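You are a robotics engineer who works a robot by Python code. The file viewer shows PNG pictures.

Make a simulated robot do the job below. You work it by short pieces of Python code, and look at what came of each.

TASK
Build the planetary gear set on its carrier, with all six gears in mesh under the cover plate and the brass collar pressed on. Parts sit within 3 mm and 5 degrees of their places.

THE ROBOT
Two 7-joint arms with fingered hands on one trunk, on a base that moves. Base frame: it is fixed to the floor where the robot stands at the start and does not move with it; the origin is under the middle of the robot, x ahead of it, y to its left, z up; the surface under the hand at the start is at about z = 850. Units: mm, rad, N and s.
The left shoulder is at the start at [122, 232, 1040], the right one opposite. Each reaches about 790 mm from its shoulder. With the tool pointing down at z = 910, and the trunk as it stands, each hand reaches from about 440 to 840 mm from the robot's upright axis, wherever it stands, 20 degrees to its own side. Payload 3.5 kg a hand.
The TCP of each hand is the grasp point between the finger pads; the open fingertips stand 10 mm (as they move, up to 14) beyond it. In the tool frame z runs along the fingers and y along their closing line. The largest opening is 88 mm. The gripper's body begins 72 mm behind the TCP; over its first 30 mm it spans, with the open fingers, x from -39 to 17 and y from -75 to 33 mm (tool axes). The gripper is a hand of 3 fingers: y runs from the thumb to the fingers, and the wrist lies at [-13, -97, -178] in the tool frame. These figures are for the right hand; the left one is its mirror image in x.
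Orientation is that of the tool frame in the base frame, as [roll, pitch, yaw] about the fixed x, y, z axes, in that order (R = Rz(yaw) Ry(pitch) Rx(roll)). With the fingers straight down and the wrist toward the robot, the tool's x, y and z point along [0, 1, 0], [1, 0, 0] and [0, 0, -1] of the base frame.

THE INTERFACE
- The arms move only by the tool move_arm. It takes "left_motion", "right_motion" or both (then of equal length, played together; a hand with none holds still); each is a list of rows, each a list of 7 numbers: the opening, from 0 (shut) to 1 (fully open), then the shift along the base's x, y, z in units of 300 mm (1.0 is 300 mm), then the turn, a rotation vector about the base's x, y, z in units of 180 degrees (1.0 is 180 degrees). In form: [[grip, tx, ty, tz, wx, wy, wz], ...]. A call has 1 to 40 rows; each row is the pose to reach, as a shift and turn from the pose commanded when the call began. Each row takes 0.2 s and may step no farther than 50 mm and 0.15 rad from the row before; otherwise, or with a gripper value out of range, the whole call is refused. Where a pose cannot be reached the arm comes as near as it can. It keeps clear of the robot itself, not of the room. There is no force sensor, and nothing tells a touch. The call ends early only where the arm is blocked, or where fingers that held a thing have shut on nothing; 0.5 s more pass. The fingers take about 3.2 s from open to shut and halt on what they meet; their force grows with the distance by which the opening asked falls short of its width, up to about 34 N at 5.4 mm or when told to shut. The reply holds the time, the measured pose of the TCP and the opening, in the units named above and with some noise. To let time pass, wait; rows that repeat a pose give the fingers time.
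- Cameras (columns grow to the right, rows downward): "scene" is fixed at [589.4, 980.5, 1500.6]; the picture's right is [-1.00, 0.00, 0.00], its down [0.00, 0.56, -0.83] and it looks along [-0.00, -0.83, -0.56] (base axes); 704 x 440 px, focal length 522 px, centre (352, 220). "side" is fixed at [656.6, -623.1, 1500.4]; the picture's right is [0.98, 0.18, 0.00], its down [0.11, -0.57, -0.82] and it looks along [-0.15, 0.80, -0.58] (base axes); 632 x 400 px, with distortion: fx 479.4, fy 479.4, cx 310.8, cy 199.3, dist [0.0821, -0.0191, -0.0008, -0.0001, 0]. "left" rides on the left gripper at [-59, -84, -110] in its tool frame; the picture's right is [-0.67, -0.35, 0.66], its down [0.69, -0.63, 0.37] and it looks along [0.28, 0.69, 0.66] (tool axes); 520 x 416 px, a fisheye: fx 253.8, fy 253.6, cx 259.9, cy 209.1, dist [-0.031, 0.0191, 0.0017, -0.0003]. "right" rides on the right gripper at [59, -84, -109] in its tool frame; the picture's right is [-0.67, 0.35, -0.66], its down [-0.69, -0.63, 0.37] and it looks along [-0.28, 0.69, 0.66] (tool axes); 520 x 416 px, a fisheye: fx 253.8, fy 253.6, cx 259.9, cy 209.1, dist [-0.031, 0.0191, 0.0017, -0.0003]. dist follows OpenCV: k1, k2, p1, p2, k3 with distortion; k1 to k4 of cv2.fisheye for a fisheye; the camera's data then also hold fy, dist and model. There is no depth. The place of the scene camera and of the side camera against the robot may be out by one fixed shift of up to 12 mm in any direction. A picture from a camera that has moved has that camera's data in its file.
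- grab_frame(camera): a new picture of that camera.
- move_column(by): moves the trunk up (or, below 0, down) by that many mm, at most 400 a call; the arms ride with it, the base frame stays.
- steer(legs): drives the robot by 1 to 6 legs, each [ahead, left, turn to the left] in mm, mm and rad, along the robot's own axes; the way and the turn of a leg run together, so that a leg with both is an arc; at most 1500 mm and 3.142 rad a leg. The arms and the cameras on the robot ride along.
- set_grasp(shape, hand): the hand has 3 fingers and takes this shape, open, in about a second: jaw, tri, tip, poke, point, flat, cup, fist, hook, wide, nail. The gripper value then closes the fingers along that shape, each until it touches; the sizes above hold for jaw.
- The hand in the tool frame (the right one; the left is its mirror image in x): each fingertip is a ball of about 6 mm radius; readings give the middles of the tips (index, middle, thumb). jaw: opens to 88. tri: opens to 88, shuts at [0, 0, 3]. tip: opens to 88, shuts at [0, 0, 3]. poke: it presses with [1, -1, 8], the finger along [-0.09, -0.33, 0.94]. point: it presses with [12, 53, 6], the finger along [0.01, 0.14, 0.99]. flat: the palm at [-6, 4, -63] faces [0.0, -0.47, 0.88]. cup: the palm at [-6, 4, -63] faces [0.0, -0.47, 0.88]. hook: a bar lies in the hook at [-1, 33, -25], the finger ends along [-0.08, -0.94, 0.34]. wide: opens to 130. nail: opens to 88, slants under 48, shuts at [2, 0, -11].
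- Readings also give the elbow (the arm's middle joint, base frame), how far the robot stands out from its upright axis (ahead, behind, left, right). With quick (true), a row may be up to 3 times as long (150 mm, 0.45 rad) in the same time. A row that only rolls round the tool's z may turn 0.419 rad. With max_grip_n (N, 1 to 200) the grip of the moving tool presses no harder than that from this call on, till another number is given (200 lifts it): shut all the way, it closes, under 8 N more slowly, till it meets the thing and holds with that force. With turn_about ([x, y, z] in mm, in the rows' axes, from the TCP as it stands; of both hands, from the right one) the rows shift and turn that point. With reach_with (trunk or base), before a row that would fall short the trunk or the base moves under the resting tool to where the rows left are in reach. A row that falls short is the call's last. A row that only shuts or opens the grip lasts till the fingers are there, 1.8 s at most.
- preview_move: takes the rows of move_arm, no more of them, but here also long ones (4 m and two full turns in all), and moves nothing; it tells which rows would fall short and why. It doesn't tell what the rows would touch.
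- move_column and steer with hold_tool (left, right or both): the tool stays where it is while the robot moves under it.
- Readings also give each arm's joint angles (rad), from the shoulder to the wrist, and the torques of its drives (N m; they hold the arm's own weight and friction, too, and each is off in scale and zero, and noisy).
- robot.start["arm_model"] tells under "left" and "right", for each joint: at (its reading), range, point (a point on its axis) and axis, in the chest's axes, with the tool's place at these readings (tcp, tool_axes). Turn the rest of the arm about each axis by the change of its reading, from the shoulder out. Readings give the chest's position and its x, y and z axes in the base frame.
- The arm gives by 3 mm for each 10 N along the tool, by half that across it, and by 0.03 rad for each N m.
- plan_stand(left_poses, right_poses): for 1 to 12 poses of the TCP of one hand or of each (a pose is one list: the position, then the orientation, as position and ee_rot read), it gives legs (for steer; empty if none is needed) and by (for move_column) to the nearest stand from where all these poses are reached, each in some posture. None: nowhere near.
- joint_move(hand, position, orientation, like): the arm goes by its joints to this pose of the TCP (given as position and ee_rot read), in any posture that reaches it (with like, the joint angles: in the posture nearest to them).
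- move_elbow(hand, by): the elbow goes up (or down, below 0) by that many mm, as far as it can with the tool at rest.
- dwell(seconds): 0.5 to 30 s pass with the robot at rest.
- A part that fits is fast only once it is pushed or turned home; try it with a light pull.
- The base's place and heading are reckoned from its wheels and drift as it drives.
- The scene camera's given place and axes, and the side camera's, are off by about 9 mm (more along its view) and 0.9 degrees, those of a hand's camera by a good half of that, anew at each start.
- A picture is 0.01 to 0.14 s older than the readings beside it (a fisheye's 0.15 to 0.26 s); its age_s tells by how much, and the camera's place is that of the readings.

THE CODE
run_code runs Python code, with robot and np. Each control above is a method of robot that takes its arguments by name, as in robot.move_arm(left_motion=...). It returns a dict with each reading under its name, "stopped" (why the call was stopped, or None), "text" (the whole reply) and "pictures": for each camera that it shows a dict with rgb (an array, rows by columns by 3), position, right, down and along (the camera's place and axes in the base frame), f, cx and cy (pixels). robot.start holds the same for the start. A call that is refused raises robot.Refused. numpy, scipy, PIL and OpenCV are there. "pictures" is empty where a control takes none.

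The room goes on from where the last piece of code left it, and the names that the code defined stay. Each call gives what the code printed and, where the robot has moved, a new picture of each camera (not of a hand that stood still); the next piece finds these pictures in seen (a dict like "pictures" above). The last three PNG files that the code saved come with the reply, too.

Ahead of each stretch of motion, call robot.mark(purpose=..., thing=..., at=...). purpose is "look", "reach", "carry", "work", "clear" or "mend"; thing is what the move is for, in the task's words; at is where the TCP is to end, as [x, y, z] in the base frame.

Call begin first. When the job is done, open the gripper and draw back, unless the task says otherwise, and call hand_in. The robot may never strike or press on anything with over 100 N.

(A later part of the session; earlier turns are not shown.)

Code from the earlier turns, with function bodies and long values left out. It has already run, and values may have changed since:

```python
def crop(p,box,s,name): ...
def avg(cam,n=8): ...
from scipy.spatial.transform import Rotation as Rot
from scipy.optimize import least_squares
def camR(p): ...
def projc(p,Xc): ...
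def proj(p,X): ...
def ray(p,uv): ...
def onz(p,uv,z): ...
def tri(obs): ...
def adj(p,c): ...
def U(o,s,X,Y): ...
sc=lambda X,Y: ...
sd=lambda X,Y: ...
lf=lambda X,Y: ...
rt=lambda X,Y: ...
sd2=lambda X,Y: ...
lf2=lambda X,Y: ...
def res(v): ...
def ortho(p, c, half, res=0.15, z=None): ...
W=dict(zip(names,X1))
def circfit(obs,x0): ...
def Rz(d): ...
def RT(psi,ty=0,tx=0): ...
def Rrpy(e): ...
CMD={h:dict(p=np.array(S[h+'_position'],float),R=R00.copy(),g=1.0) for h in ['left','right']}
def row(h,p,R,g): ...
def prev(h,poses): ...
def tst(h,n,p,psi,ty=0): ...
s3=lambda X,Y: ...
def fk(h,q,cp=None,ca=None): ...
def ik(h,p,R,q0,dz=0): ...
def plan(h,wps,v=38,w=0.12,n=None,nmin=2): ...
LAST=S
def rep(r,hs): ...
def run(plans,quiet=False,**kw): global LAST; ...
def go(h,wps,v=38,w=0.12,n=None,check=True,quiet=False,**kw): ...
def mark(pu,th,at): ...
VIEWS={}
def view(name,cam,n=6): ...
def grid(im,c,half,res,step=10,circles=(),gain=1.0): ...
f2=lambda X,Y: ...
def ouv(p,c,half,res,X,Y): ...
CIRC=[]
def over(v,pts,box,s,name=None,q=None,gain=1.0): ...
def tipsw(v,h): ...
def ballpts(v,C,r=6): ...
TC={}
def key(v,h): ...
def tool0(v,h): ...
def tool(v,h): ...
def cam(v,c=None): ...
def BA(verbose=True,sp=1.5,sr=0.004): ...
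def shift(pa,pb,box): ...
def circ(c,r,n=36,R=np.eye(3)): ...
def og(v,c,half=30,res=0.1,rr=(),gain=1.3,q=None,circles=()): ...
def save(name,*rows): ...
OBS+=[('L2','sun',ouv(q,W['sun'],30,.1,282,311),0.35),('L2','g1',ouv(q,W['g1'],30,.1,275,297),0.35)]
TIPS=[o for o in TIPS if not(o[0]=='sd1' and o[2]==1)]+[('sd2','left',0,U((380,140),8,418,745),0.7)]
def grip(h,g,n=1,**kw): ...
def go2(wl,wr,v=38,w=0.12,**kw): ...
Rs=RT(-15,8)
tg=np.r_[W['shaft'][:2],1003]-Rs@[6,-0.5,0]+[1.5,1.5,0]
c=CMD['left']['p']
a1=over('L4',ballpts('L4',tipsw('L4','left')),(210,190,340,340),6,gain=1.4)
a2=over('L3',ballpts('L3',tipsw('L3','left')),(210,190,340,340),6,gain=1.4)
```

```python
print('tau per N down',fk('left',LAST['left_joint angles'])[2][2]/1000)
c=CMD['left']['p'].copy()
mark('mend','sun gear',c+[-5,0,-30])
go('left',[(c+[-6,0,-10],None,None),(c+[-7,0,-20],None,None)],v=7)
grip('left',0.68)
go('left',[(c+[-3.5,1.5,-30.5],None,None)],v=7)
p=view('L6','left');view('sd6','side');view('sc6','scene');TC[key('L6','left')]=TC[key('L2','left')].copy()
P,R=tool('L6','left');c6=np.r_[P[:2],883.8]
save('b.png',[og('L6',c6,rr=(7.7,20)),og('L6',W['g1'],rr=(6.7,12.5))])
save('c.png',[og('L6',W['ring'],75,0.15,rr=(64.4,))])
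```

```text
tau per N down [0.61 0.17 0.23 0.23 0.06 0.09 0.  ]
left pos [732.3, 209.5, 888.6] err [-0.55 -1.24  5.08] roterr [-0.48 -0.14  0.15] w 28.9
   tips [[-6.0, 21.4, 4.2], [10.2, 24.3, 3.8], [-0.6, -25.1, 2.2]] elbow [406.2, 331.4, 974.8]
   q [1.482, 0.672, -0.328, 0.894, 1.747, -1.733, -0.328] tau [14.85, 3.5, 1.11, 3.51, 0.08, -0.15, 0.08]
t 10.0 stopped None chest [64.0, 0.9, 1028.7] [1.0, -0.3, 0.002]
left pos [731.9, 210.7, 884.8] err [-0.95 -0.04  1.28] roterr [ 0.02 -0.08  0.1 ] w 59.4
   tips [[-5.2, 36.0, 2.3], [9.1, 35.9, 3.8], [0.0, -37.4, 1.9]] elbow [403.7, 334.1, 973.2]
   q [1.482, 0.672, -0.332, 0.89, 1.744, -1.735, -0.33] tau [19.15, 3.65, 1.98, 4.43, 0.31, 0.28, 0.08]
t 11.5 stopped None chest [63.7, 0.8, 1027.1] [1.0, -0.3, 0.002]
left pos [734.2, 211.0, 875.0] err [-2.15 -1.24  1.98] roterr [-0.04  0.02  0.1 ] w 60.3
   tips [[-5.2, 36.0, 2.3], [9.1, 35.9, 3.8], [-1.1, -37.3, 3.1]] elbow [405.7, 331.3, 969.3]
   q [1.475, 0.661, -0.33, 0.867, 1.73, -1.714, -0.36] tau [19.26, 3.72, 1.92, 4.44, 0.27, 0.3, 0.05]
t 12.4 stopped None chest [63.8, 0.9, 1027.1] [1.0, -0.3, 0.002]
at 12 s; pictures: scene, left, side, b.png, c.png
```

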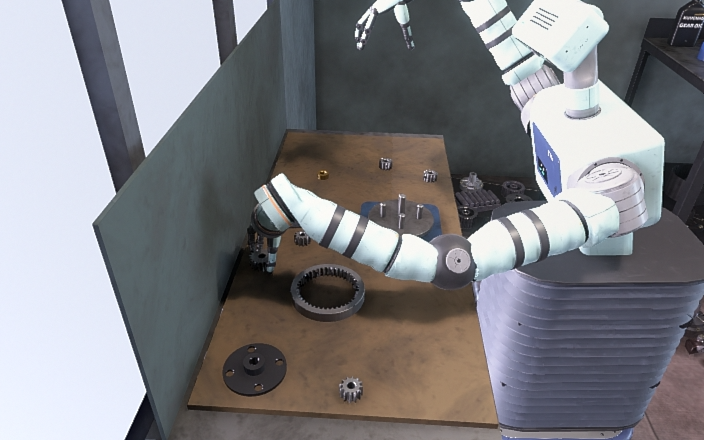

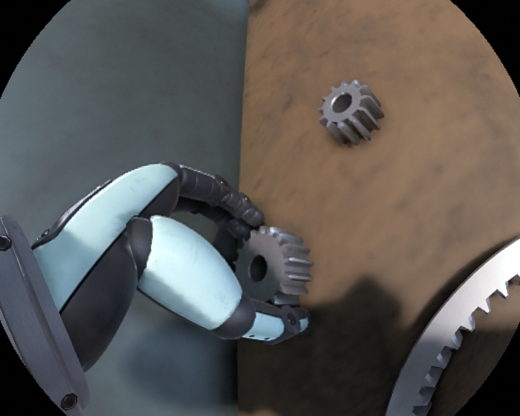

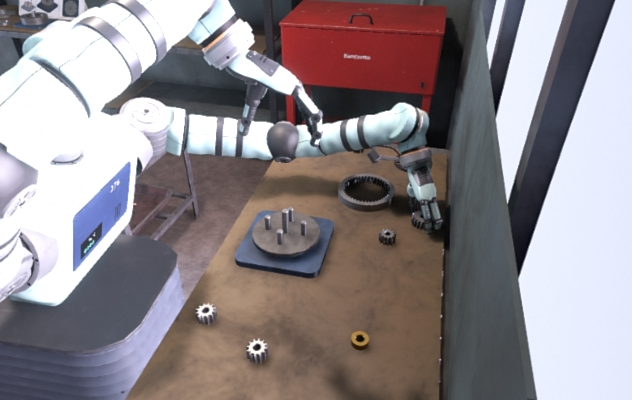

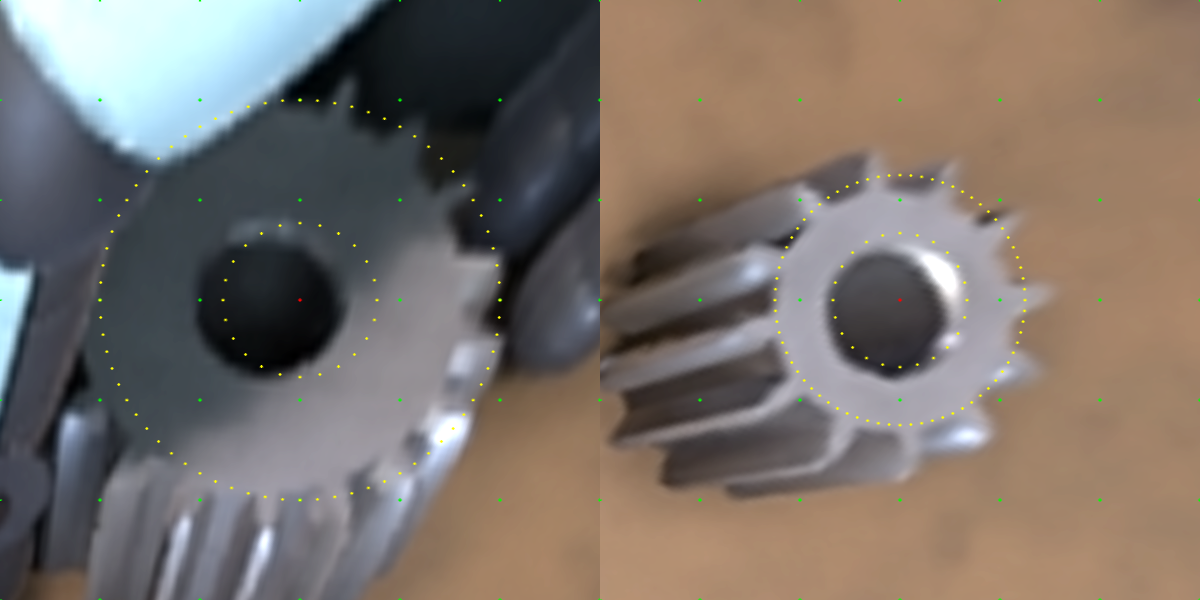

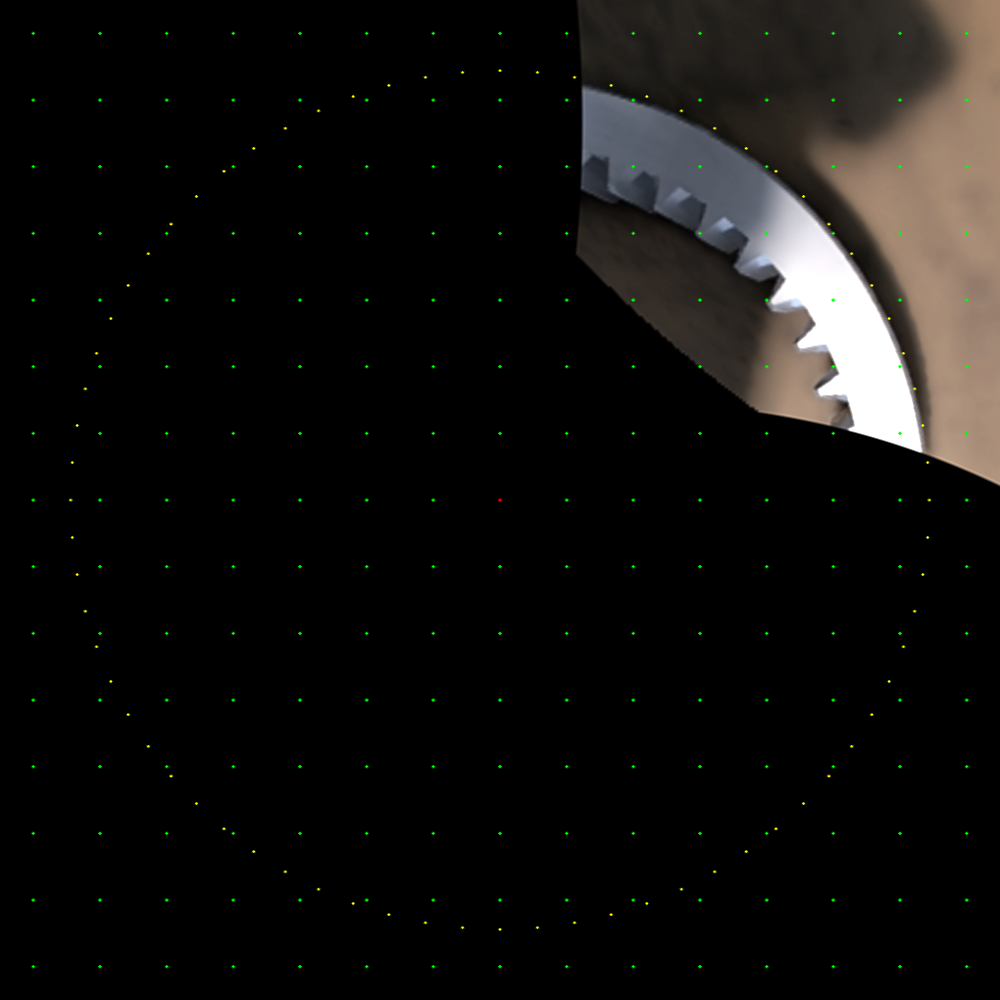

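```python
r=grip('left',0.0,n=6,max_grip_n=200)
view('L7','left');TC[key('L7','left')]=TC[key('L2','left')].copy()
mark('carry','sun gear',[tg[0],tg[1],910])
c=CMD['left']['p']
go('left',[(c+[-3,0,24],None,None)],v=8)
view('L8','left');TC[key('L8','left')]=TC[key('L2','left')].copy()
save('a.png',[over(v,ballpts(v,tipsw(v,'left')),(210,190,340,340),6,gain=1.4) for v in ['L7','L8']])
```

```text
left pos [734.2, 210.8, 874.7] err [-2.15 -1.44  1.68] roterr [ 0.02 -0.08  0.1 ] w 29.5
   tips [[-5.7, 21.8, 3.0], [11.0, 24.6, 4.7], [0.1, -26.0, 3.8]] elbow [405.7, 331.3, 969.3]
   q [1.473, 0.661, -0.33, 0.869, 1.728, -1.712, -0.361] tau [18.1, 4.04, 1.73, 3.91, 0.12, 0.05, 0.06]
t 14.7 stopped None chest [63.7, 0.6, 1027.1] [1.0, -0.3, 0.002]
left pos [731.6, 211.1, 898.7] err [-1.75 -1.14  1.68] roterr [-0.04  0.02  0.1 ] w 24.4
   tips [[-14.3, 13.1, 2.0], [7.2, 25.0, 4.1], [5.5, -23.2, 2.4]] elbow [405.9, 331.5, 982.2]
   q [1.506, 0.681, -0.328, 0.885, 1.761, -1.765, -0.311] tau [20.25, 4.08, 2.26, 5.14, 0.5, 0.44, 0.05]
t 16.2 stopped None chest [64.1, 0.9, 1027.1] [1.0, -0.3, 0.002]
at 16 s; pictures: scene, left, side, a.png
```

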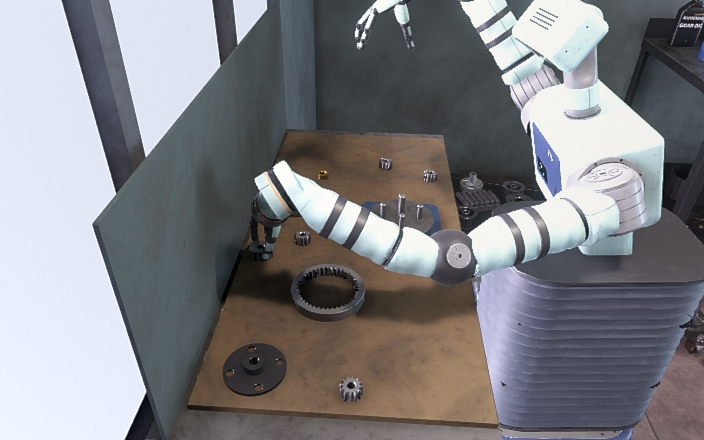

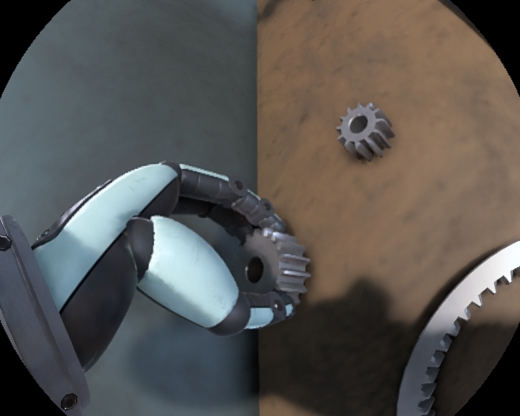

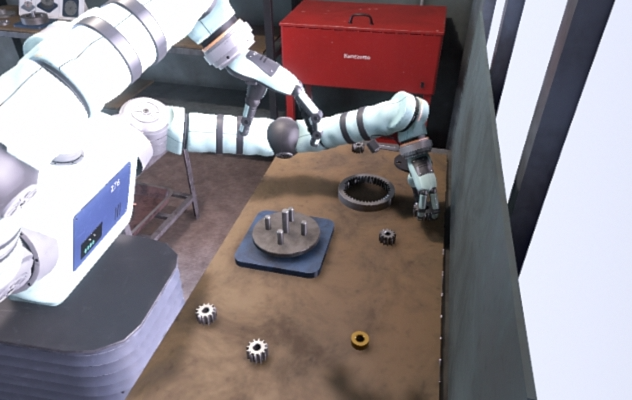

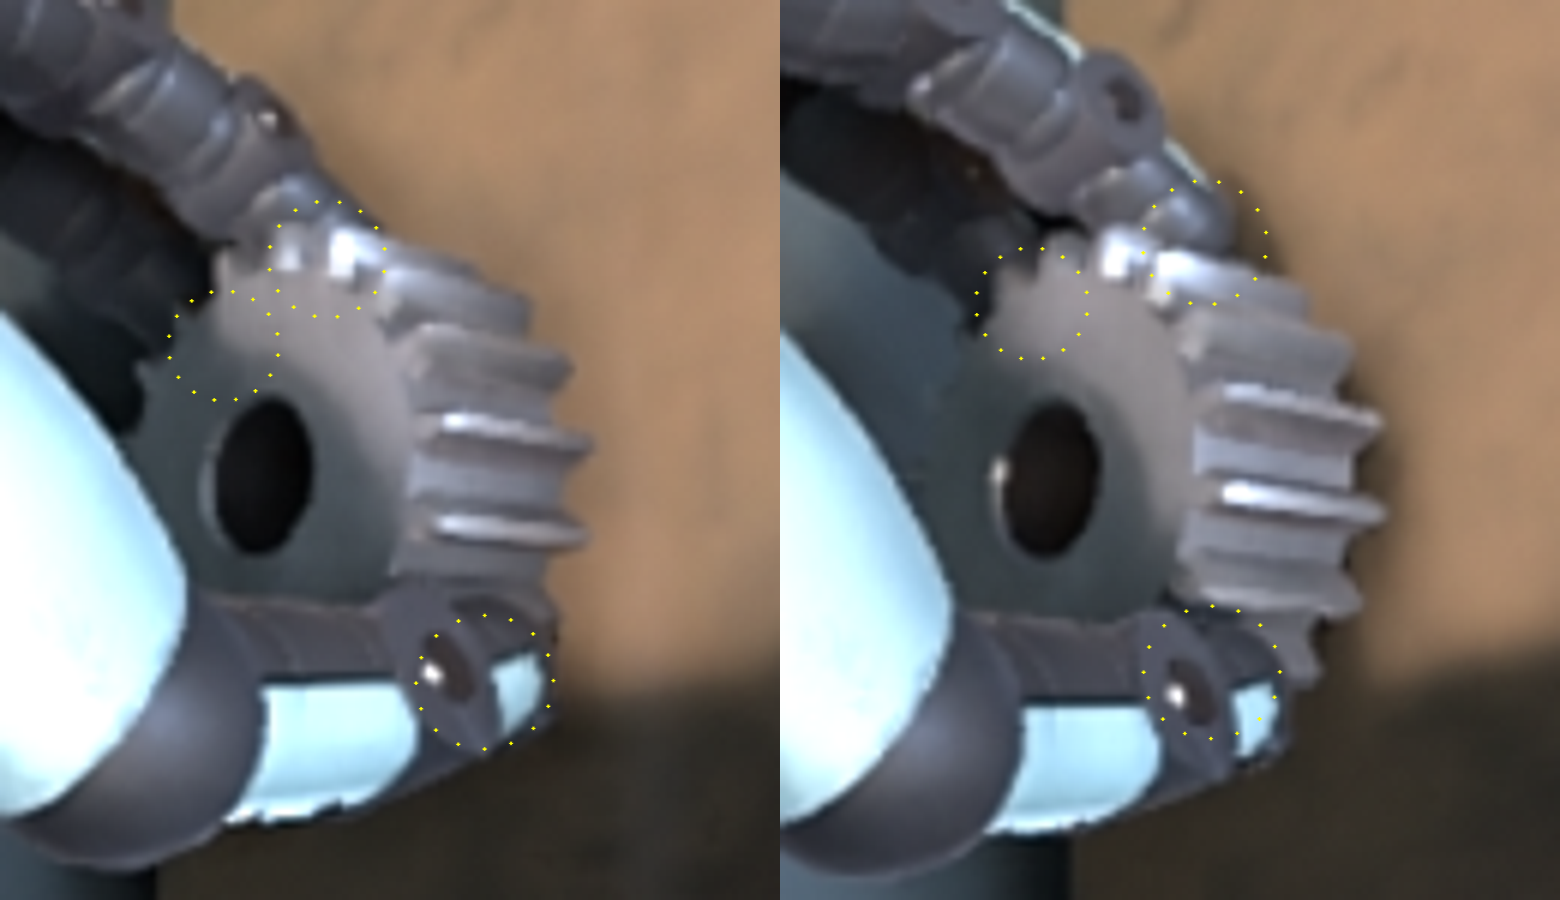

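```python
Rs=RT(-15,8);tg=np.r_[W['shaft'][:2],1000]-Rs@[2,-1,0]+[1.5,1.5,0]
r=go2([([712,204,950],RT(-60,8),None),([570,145,1005],RT(-32,8),None),(tg,Rs,None)],[([485,-165,1040],RT(25),0.7),([481,-173,935],RT(35),0.6)],v=30)
view('L9','left');view('R1','right');view('sd9','side');view('sc9','scene')
LM=['shaft','pinF','pinL','pinN','pinR']
over('L9',[W[n] for n in LM]+circ(W['car'],67.7,72),(220,170,460,400),5,'a.png')
over('R1',[W[n] for n in W]+circ(W['car'],67.7,72),(0,0,520,416),2,'b.png')
crop(VIEWS['sd9'],(235,130,335,260),8,'c.png')
```

```text
left pos [464.9, 94.4, 1002.0] err [-2.13 -1.01  2.28] roterr [0.29 0.13 0.03] w 25.6
   tips [[-12.9, 15.1, 2.2], [9.5, 27.9, 3.9], [8.1, -21.8, 0.3]] elbow [372.1, 386.5, 1115.8]
   q [1.925, 1.065, -0.944, 2.241, 2.121, -2.176, 2.018] tau [13.0, 2.23, 3.55, -3.08, -0.71, -0.15, 0.06]
right pos [480.3, -175.5, 936.7] err [-0.7 -2.5  1.7] roterr [-0.15  0.22  0.19] w 53.4
   tips [[5.1, 31.8, 4.3], [-8.8, 32.7, 3.5], [-0.2, -33.2, 2.6]] elbow [258.4, -486.0, 1136.1]
   q [2.007, 1.588, -1.45, 2.304, -1.913, 1.096, -2.782] tau [8.82, 1.35, 4.9, -1.43, 0.04, -0.37, -0.12]
t 20.0 stopped None chest [64.0, -1.2, 1029.0] [1.0, -0.3, 0.002]
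at 20 s; pictures: scene, right, left, side, a.png, b.png, c.png
```

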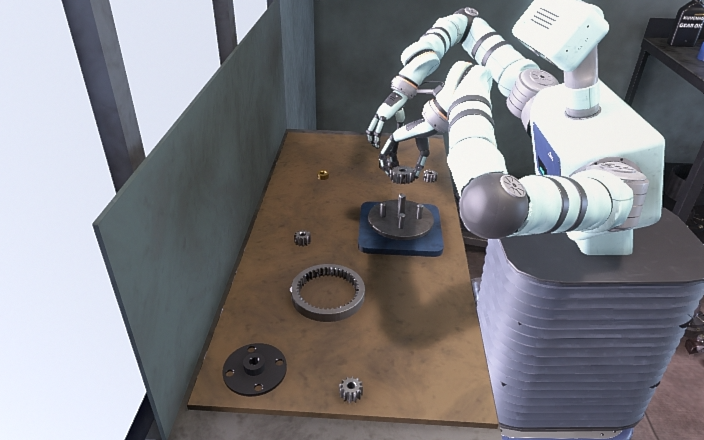

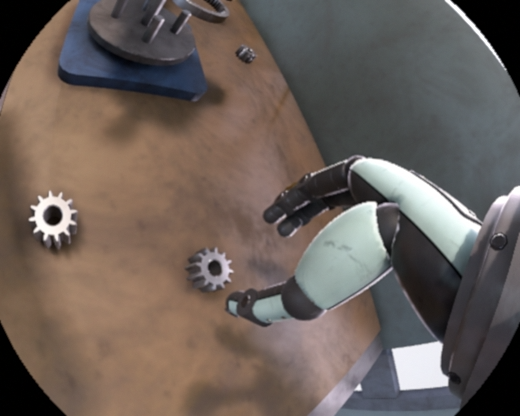

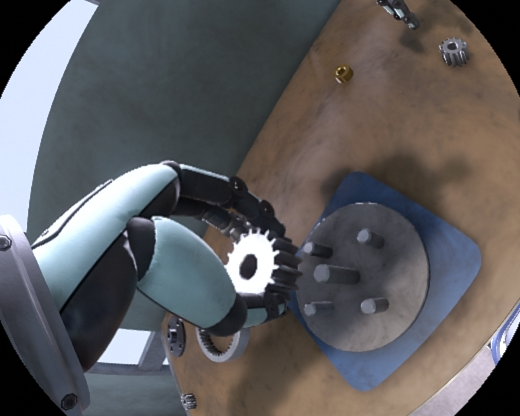

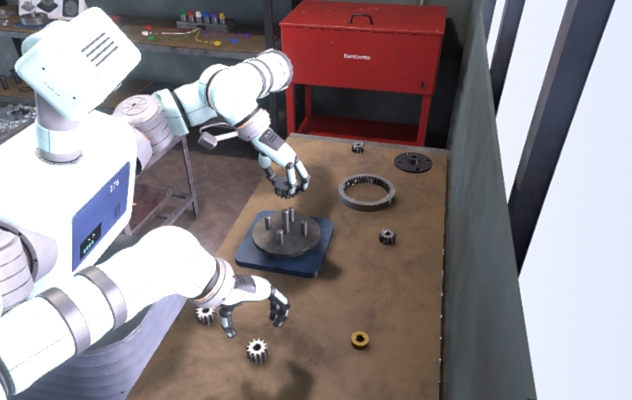

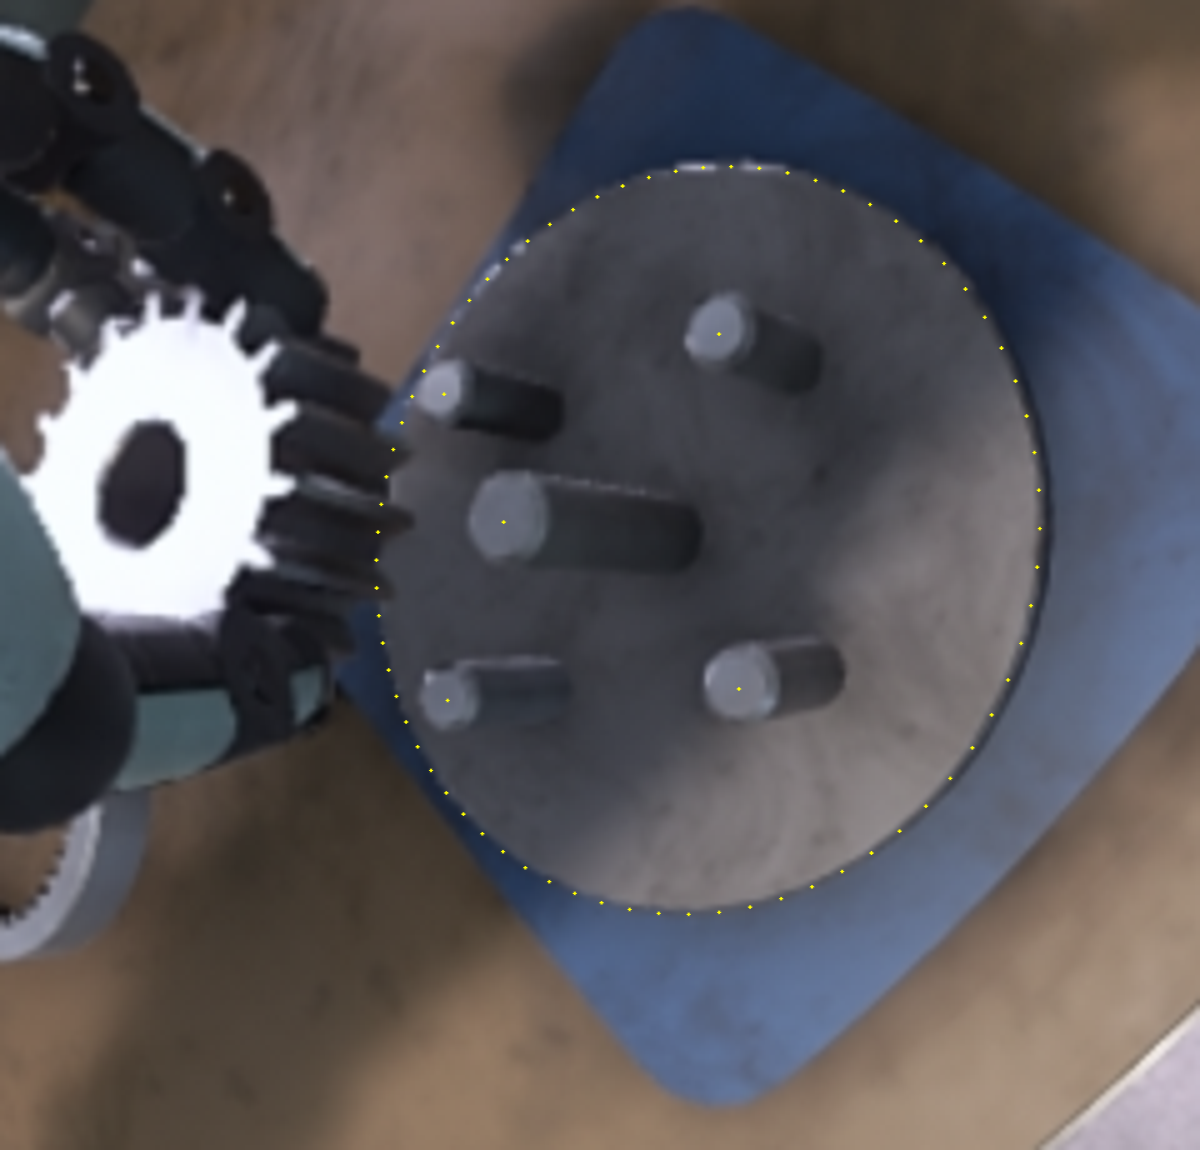

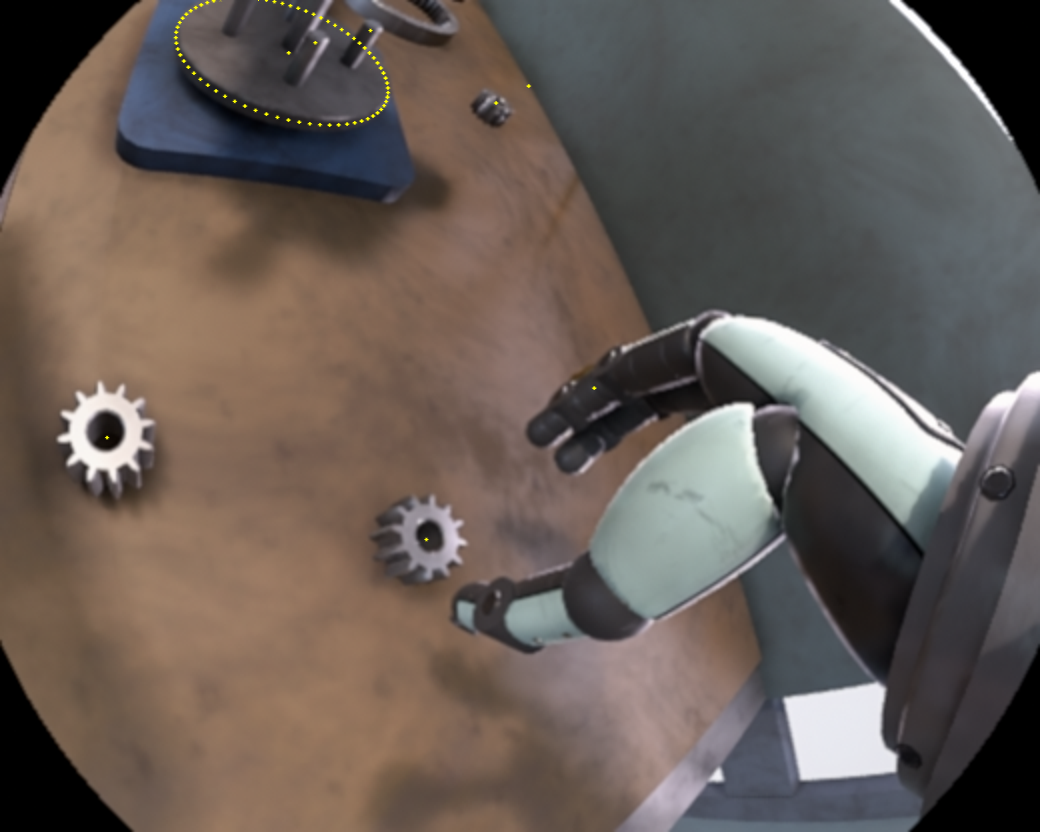

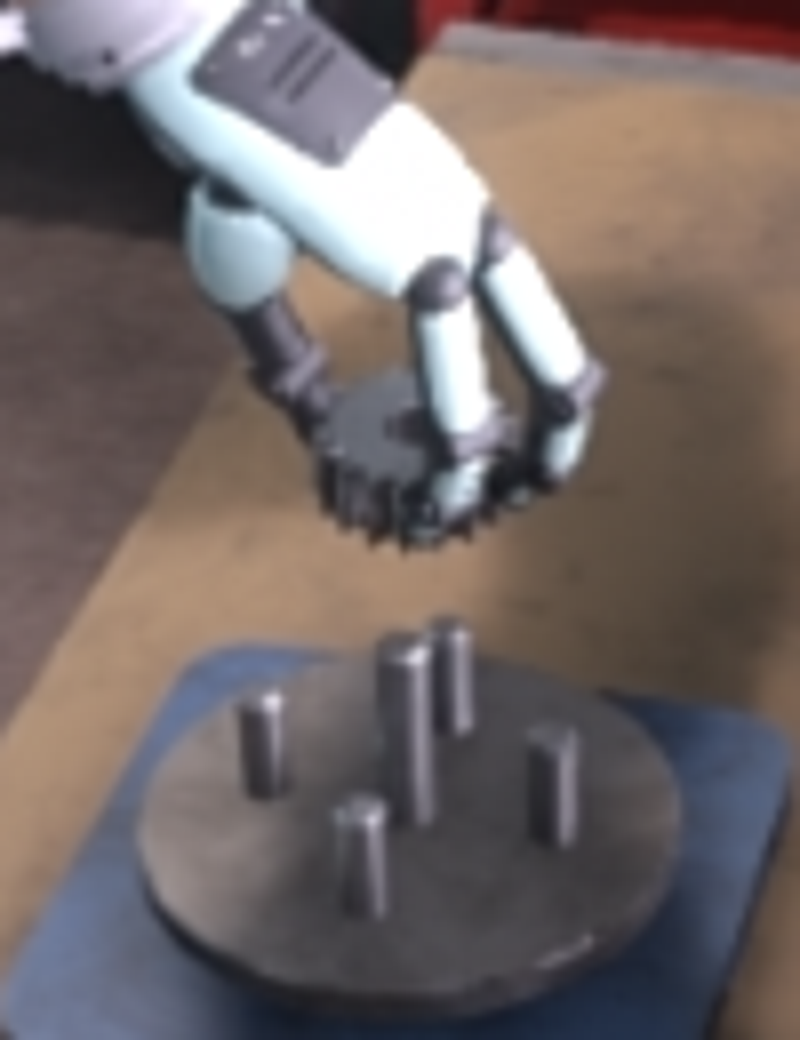

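```python
save('a.png',[og('L9',W[n],12,0.08,rr=(6 if n=='shaft' else 5,),gain=1.6) for n in LM],
 [og('L9',W['g4'],24,0.16,rr=(6.7,12.5)),og('L9',W['collar'],24,0.16,rr=(7,15)),og('L9',W['g2'],24,0.16,rr=(6.7,12.5)),og('R1',W['g3'],24,0.16,rr=(6.7,12.5),gain=1),og('R1',W['g4'],24,0.16,rr=(6.7,12.5))])
over('L9',[],(215,215,315,315),12,'b.png',gain=1.0)
_=over('R1',[W[n] for n in W],(80,0,270,75),8,'c.png',gain=1.3)
```

```text
at 20 s; pictures: a.png, b.png, c.png
```

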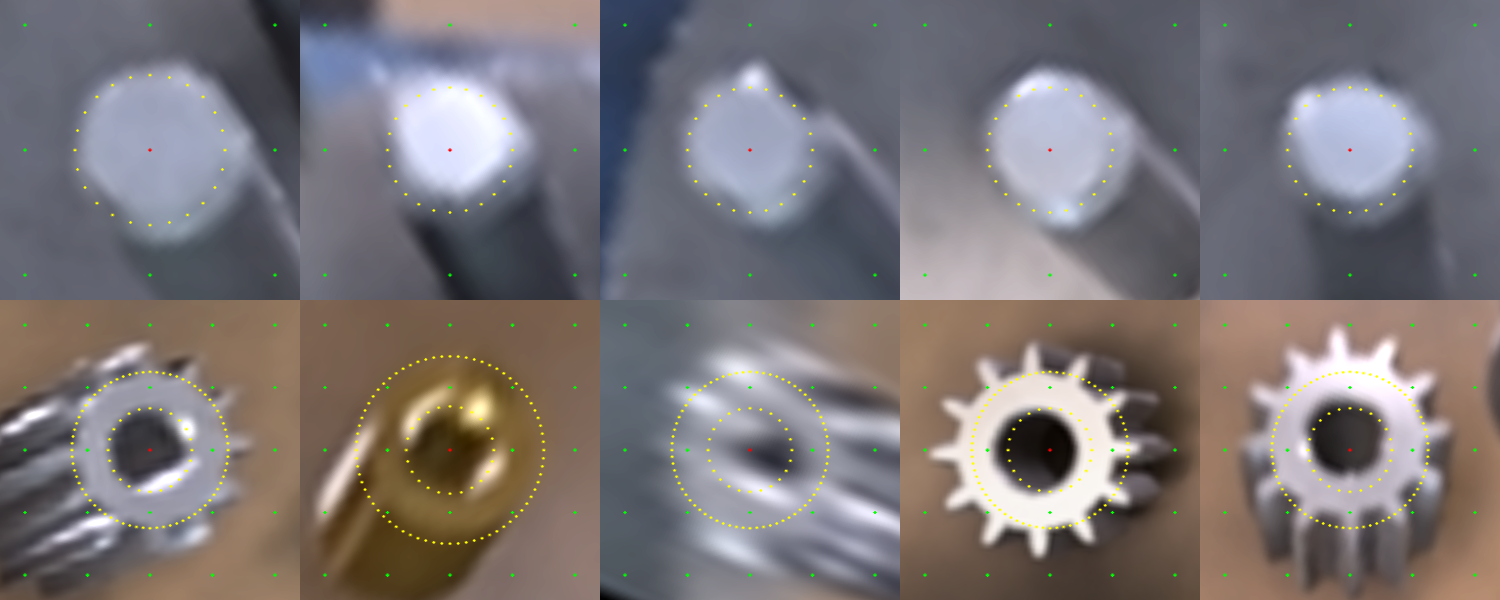

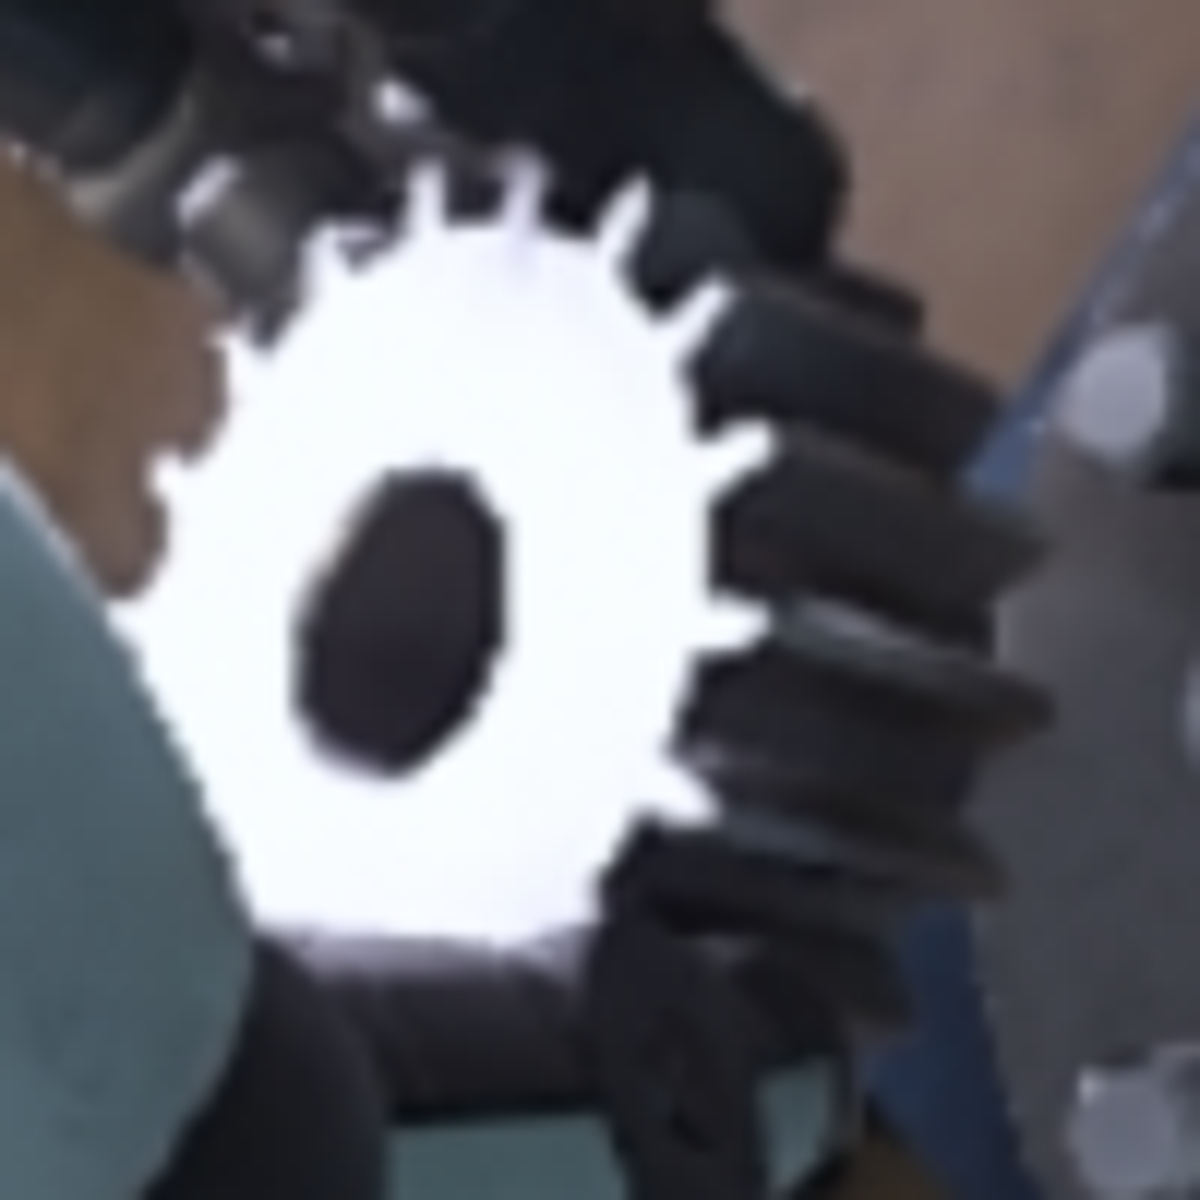

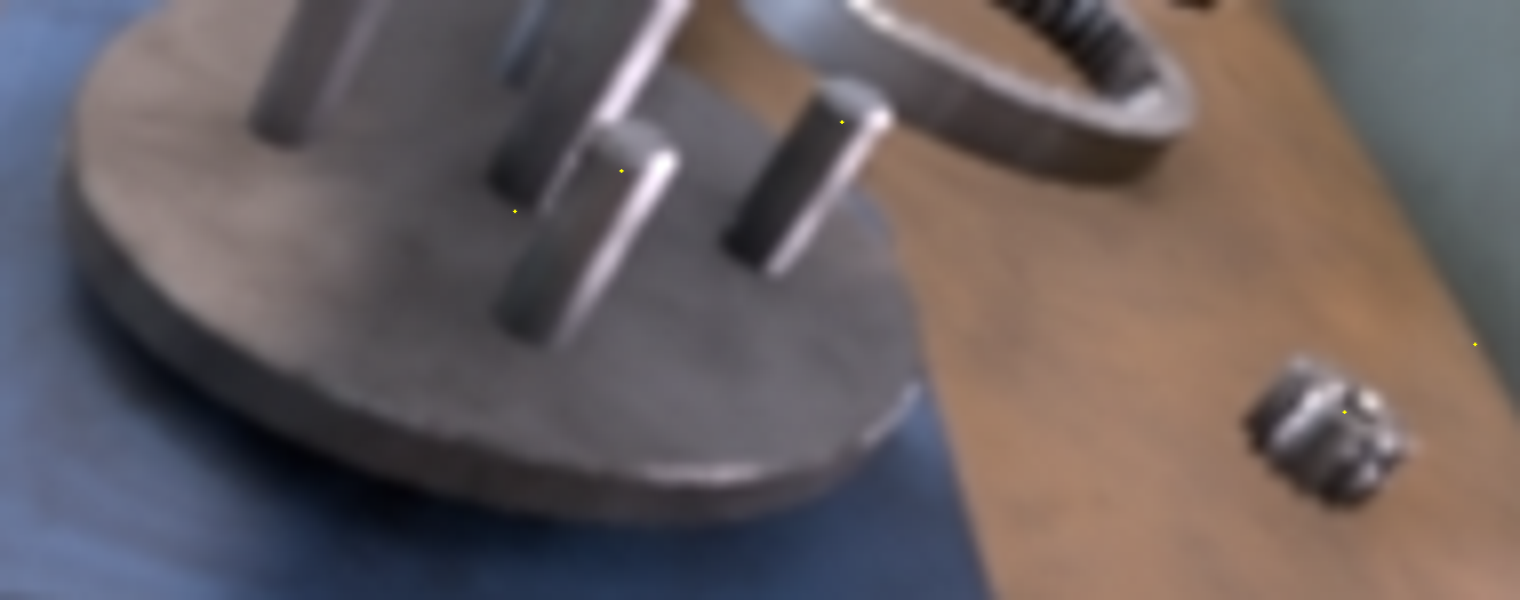

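```python
q=cam('L9');qr=cam('R1')
for n,u in zip(LM,[(160,142),(152,132),(152,138),(153,138),(153,140)]): OBS.append(('L9',n,ouv(q,W[n],12,.08,*u),0.3))
for n,u,sg in [('g4',(150,148),.35),('collar',(153,143),.4),('g2',(158,150),.6)]: OBS.append(('L9',n,ouv(q,W[n],24,.16,*u),sg))
for n,u,sg in [('g3',(136,150),.3),('g4',(145,139),.3)]: OBS.append(('R1',n,ouv(qr,W[n],24,.16,*u),sg))
OBS+=[('R1','pinR',U((80,0),8,638,141),.4),('R1','pinF',U((80,0),8,856,100),.4),('R1','g1',U((80,0),8,1358,402),.6)]
for u in [(735,166),(900,222),(1000,345),(1040,520),(985,728),(850,865),(690,908),(520,858),(415,742)]: CIRC.append(('L9','car',U((220,170),5,*u),0.5))
for u in [(78,140),(200,318),(450,435),(700,472),(895,420)]: CIRC.append(('R1','car',U((80,0),8,*u),1.0))
TIPS+=[('R1','right',0,f2(546,429),1.5),('R1','right',1,f2(573,456),1.5)]
BA(sp=0.8)
def gp(pose,r,ang,z):
    # pose: top centre xyz, tilt x, tilt y, phase (deg)
    a=np.radians(pose[5]+np.asarray(ang,float));L=np.stack([r*np.cos(a),r*np.sin(a),z+0*a],-1)
    return pose[:3]+L@Rot.from_rotvec(np.radians([pose[3],pose[4],0])).as_matrix().T
def fitgear(q,N,top,bot,cen,x0,rt,rb,zb=-19.3,extra=(),sr=0.25,st=30):
    def f(x):
        r=[]
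        for i,uv in top.items(): r+=list((proj(q,gp(x,x[6],-i*360/N,0))-uv)/0.5)
        for i,uv in bot.items(): r+=list((proj(q,gp(x,x[7],-i*360/N,x[8]))-uv)/0.5)
        if cen is not None: r+=list((proj(q,x[:3])-cen)/0.4)
        for qq,uv,sg in extra: r+=list((proj(qq,x[:3])-uv)/sg)
        return np.r_[r,(x[6]-rt)/sr,(x[7]-rb)/sr,(x[8]-zb)/0.4,x[3]/st,x[4]/st]
    best=min((least_squares(f,np.r_[x0,0,0,ph,rt,rb,zb]) for ph in range(0,360,90)),key=lambda s:s.cost)
    print('fit',best.x,'cost',round(best.cost,1),'sd',np.sqrt(np.diag(np.linalg.inv(best.jac.T@best.jac))))
    return best.x
u12=lambda *a:U((215,215),12,*a)
top={i:u12(*u) for i,u in enumerate([(110,607),(153,462),(222,333),(325,228),(427,158),(528,152),(645,178),(732,283),(778,432),(775,618),(722,810)])}
bot={i+6:u12(*u) for i,u in enumerate([(922,305),(1005,405),(1053,548),(1057,712),(1005,882),(910,1020)])}
G=fitgear(cam('L9'),18,top,bot,u12(398,614),[465,95,1008],24.2,24.7)
print(tool('L9','left')[0])
def gpts(G,N,rb=7.7): 
    a=np.arange(N)*360/N; return list(gp(G,G[6],a,0))+list(gp(G,G[7],a,G[8]))+list(gp(G,rb,np.arange(12)*30,0))
save('a.png',[over('sd9',gpts(G,18)+[W[n] for n in LM],(260,165,315,240),14,gain=1.4),over('sc9',gpts(G,18)+[W[n] for n in LM],(375,150,430,225),14,gain=1.6)])
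```

```text
chi2 112.42028992062654 168
scene [10.25 -0.79 -6.73 -0.4   0.64 -0.94] +- [2.86 2.44 2.84 0.13 0.15 0.14]
side [-2.45  4.14 -4.26  0.07 -0.25  0.35] +- [2.72 1.99 2.24 0.11 0.16 0.13]
left [-0.1  -3.94  8.78 -0.44 -0.06 -0.05] +- [0.66 0.66 0.84 0.16 0.16 0.14]
right [-4.36  1.38  0.87 -0.01 -0.19 -0.01] +- [0.84 0.77 1.24 0.17 0.19 0.17]
(0.0, 'left') [ 0.77  0.4  -0.04  0.12  0.11 -0.06]
(0.0, 'right') [ 0.25  0.05  1.32  0.11 -0.1   0.01]
(4.0, 'left') [-0.2  -0.06 -0.88 -0.02  0.03  0.16]
(5.5, 'left') [-0.58 -1.26  0.34 -0.01 -0.04  0.14]
(20.0, 'left') [-0.69  0.56 -0.35 -0.02  0.05 -0.02]
(20.0, 'right') [ 0.57  0.32 -0.41 -0.11 -0.03  0.01]
car [464.9   96.03 896.27] 67.57817976389711
collar [ 635.15 -120.57  874.95] 
cover [712.31 462.92 883.04] 
g1 [664.36 142.43 883.05] 
g2 [566.97 505.2  883.03] 
g3 [ 374.84 -115.44  883.03] 
g4 [ 480.18 -172.63  883.04] 
pinF [502.28  93.84 926.79] 
pinL [467.09 133.4  926.79] 
pinN [427.54  98.21 926.79] 
pinR [462.72  58.66 926.79] 
ring [607.62 297.52 883.01] 64.30763872719893
shaft [464.91  96.01 947.81] 
sun [742.72 210.64 883.15] 
[]
fit [ 471.99  102.18 1006.9     6.53    2.43   36.22   24.21   24.45  -20.06] cost 11.4 sd [0.79 0.46 0.76 0.45 0.43 0.27 0.19 0.2  0.27]
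[ 464.21   94.96 1001.65]
at 20 s; pictures: a.png
```

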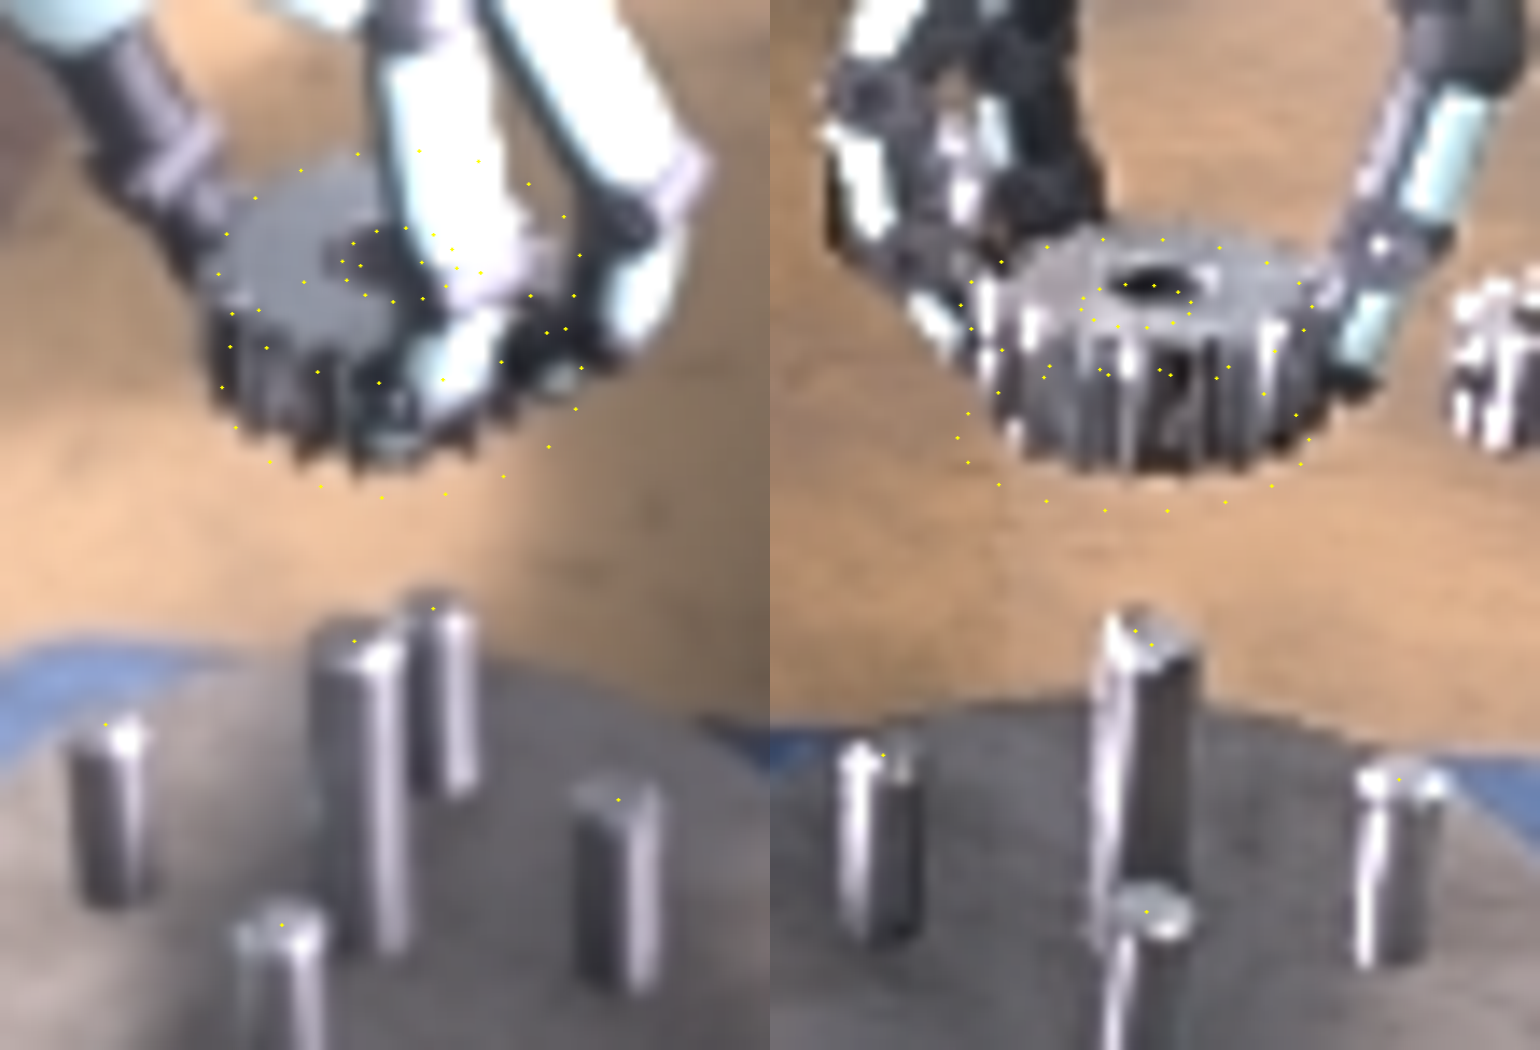

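```python
ex=[(cam('sc9'),U((375,150),14,390,284),0.25),(cam('sd9'),U((260,165),14,379,258),0.5)]
G=fitgear(cam('L9'),18,top,bot,u12(398,614),[465,95,1008],23.6,24.2,extra=ex,sr=1.0)
save('a.png',[over('sd9',gpts(G,18)+[W[n] for n in LM],(260,165,315,215),14,gain=1.4),over('sc9',gpts(G,18)+[W[n] for n in LM],(375,150,430,200),14,gain=1.6)])
over('L9',gpts(G,18),(215,215,315,315),10,'b.png',gain=1.0)
# check of method on the upright sun in L2
u5=lambda *a:U((190,170),5,*a)
for u in [(558,356),(595,403),(613,468),(611,542),(590,616)]:
    print(np.linalg.norm(onz(cam('L2'),u5(*u),W['sun'][2]-19.5)[:2]-W['sun'][:2]))
```

```text
fit [ 469.09  100.43 1009.6     6.34    2.37   36.18   23.5    23.53  -19.72] cost 9.2 sd [0.3  0.2  0.28 0.47 0.44 0.27 0.18 0.2  0.22]
23.53117240314236
23.86880581296506
23.78500056005893
23.671573147048502
23.97755389213092
at 20 s; pictures: a.png, b.png
```

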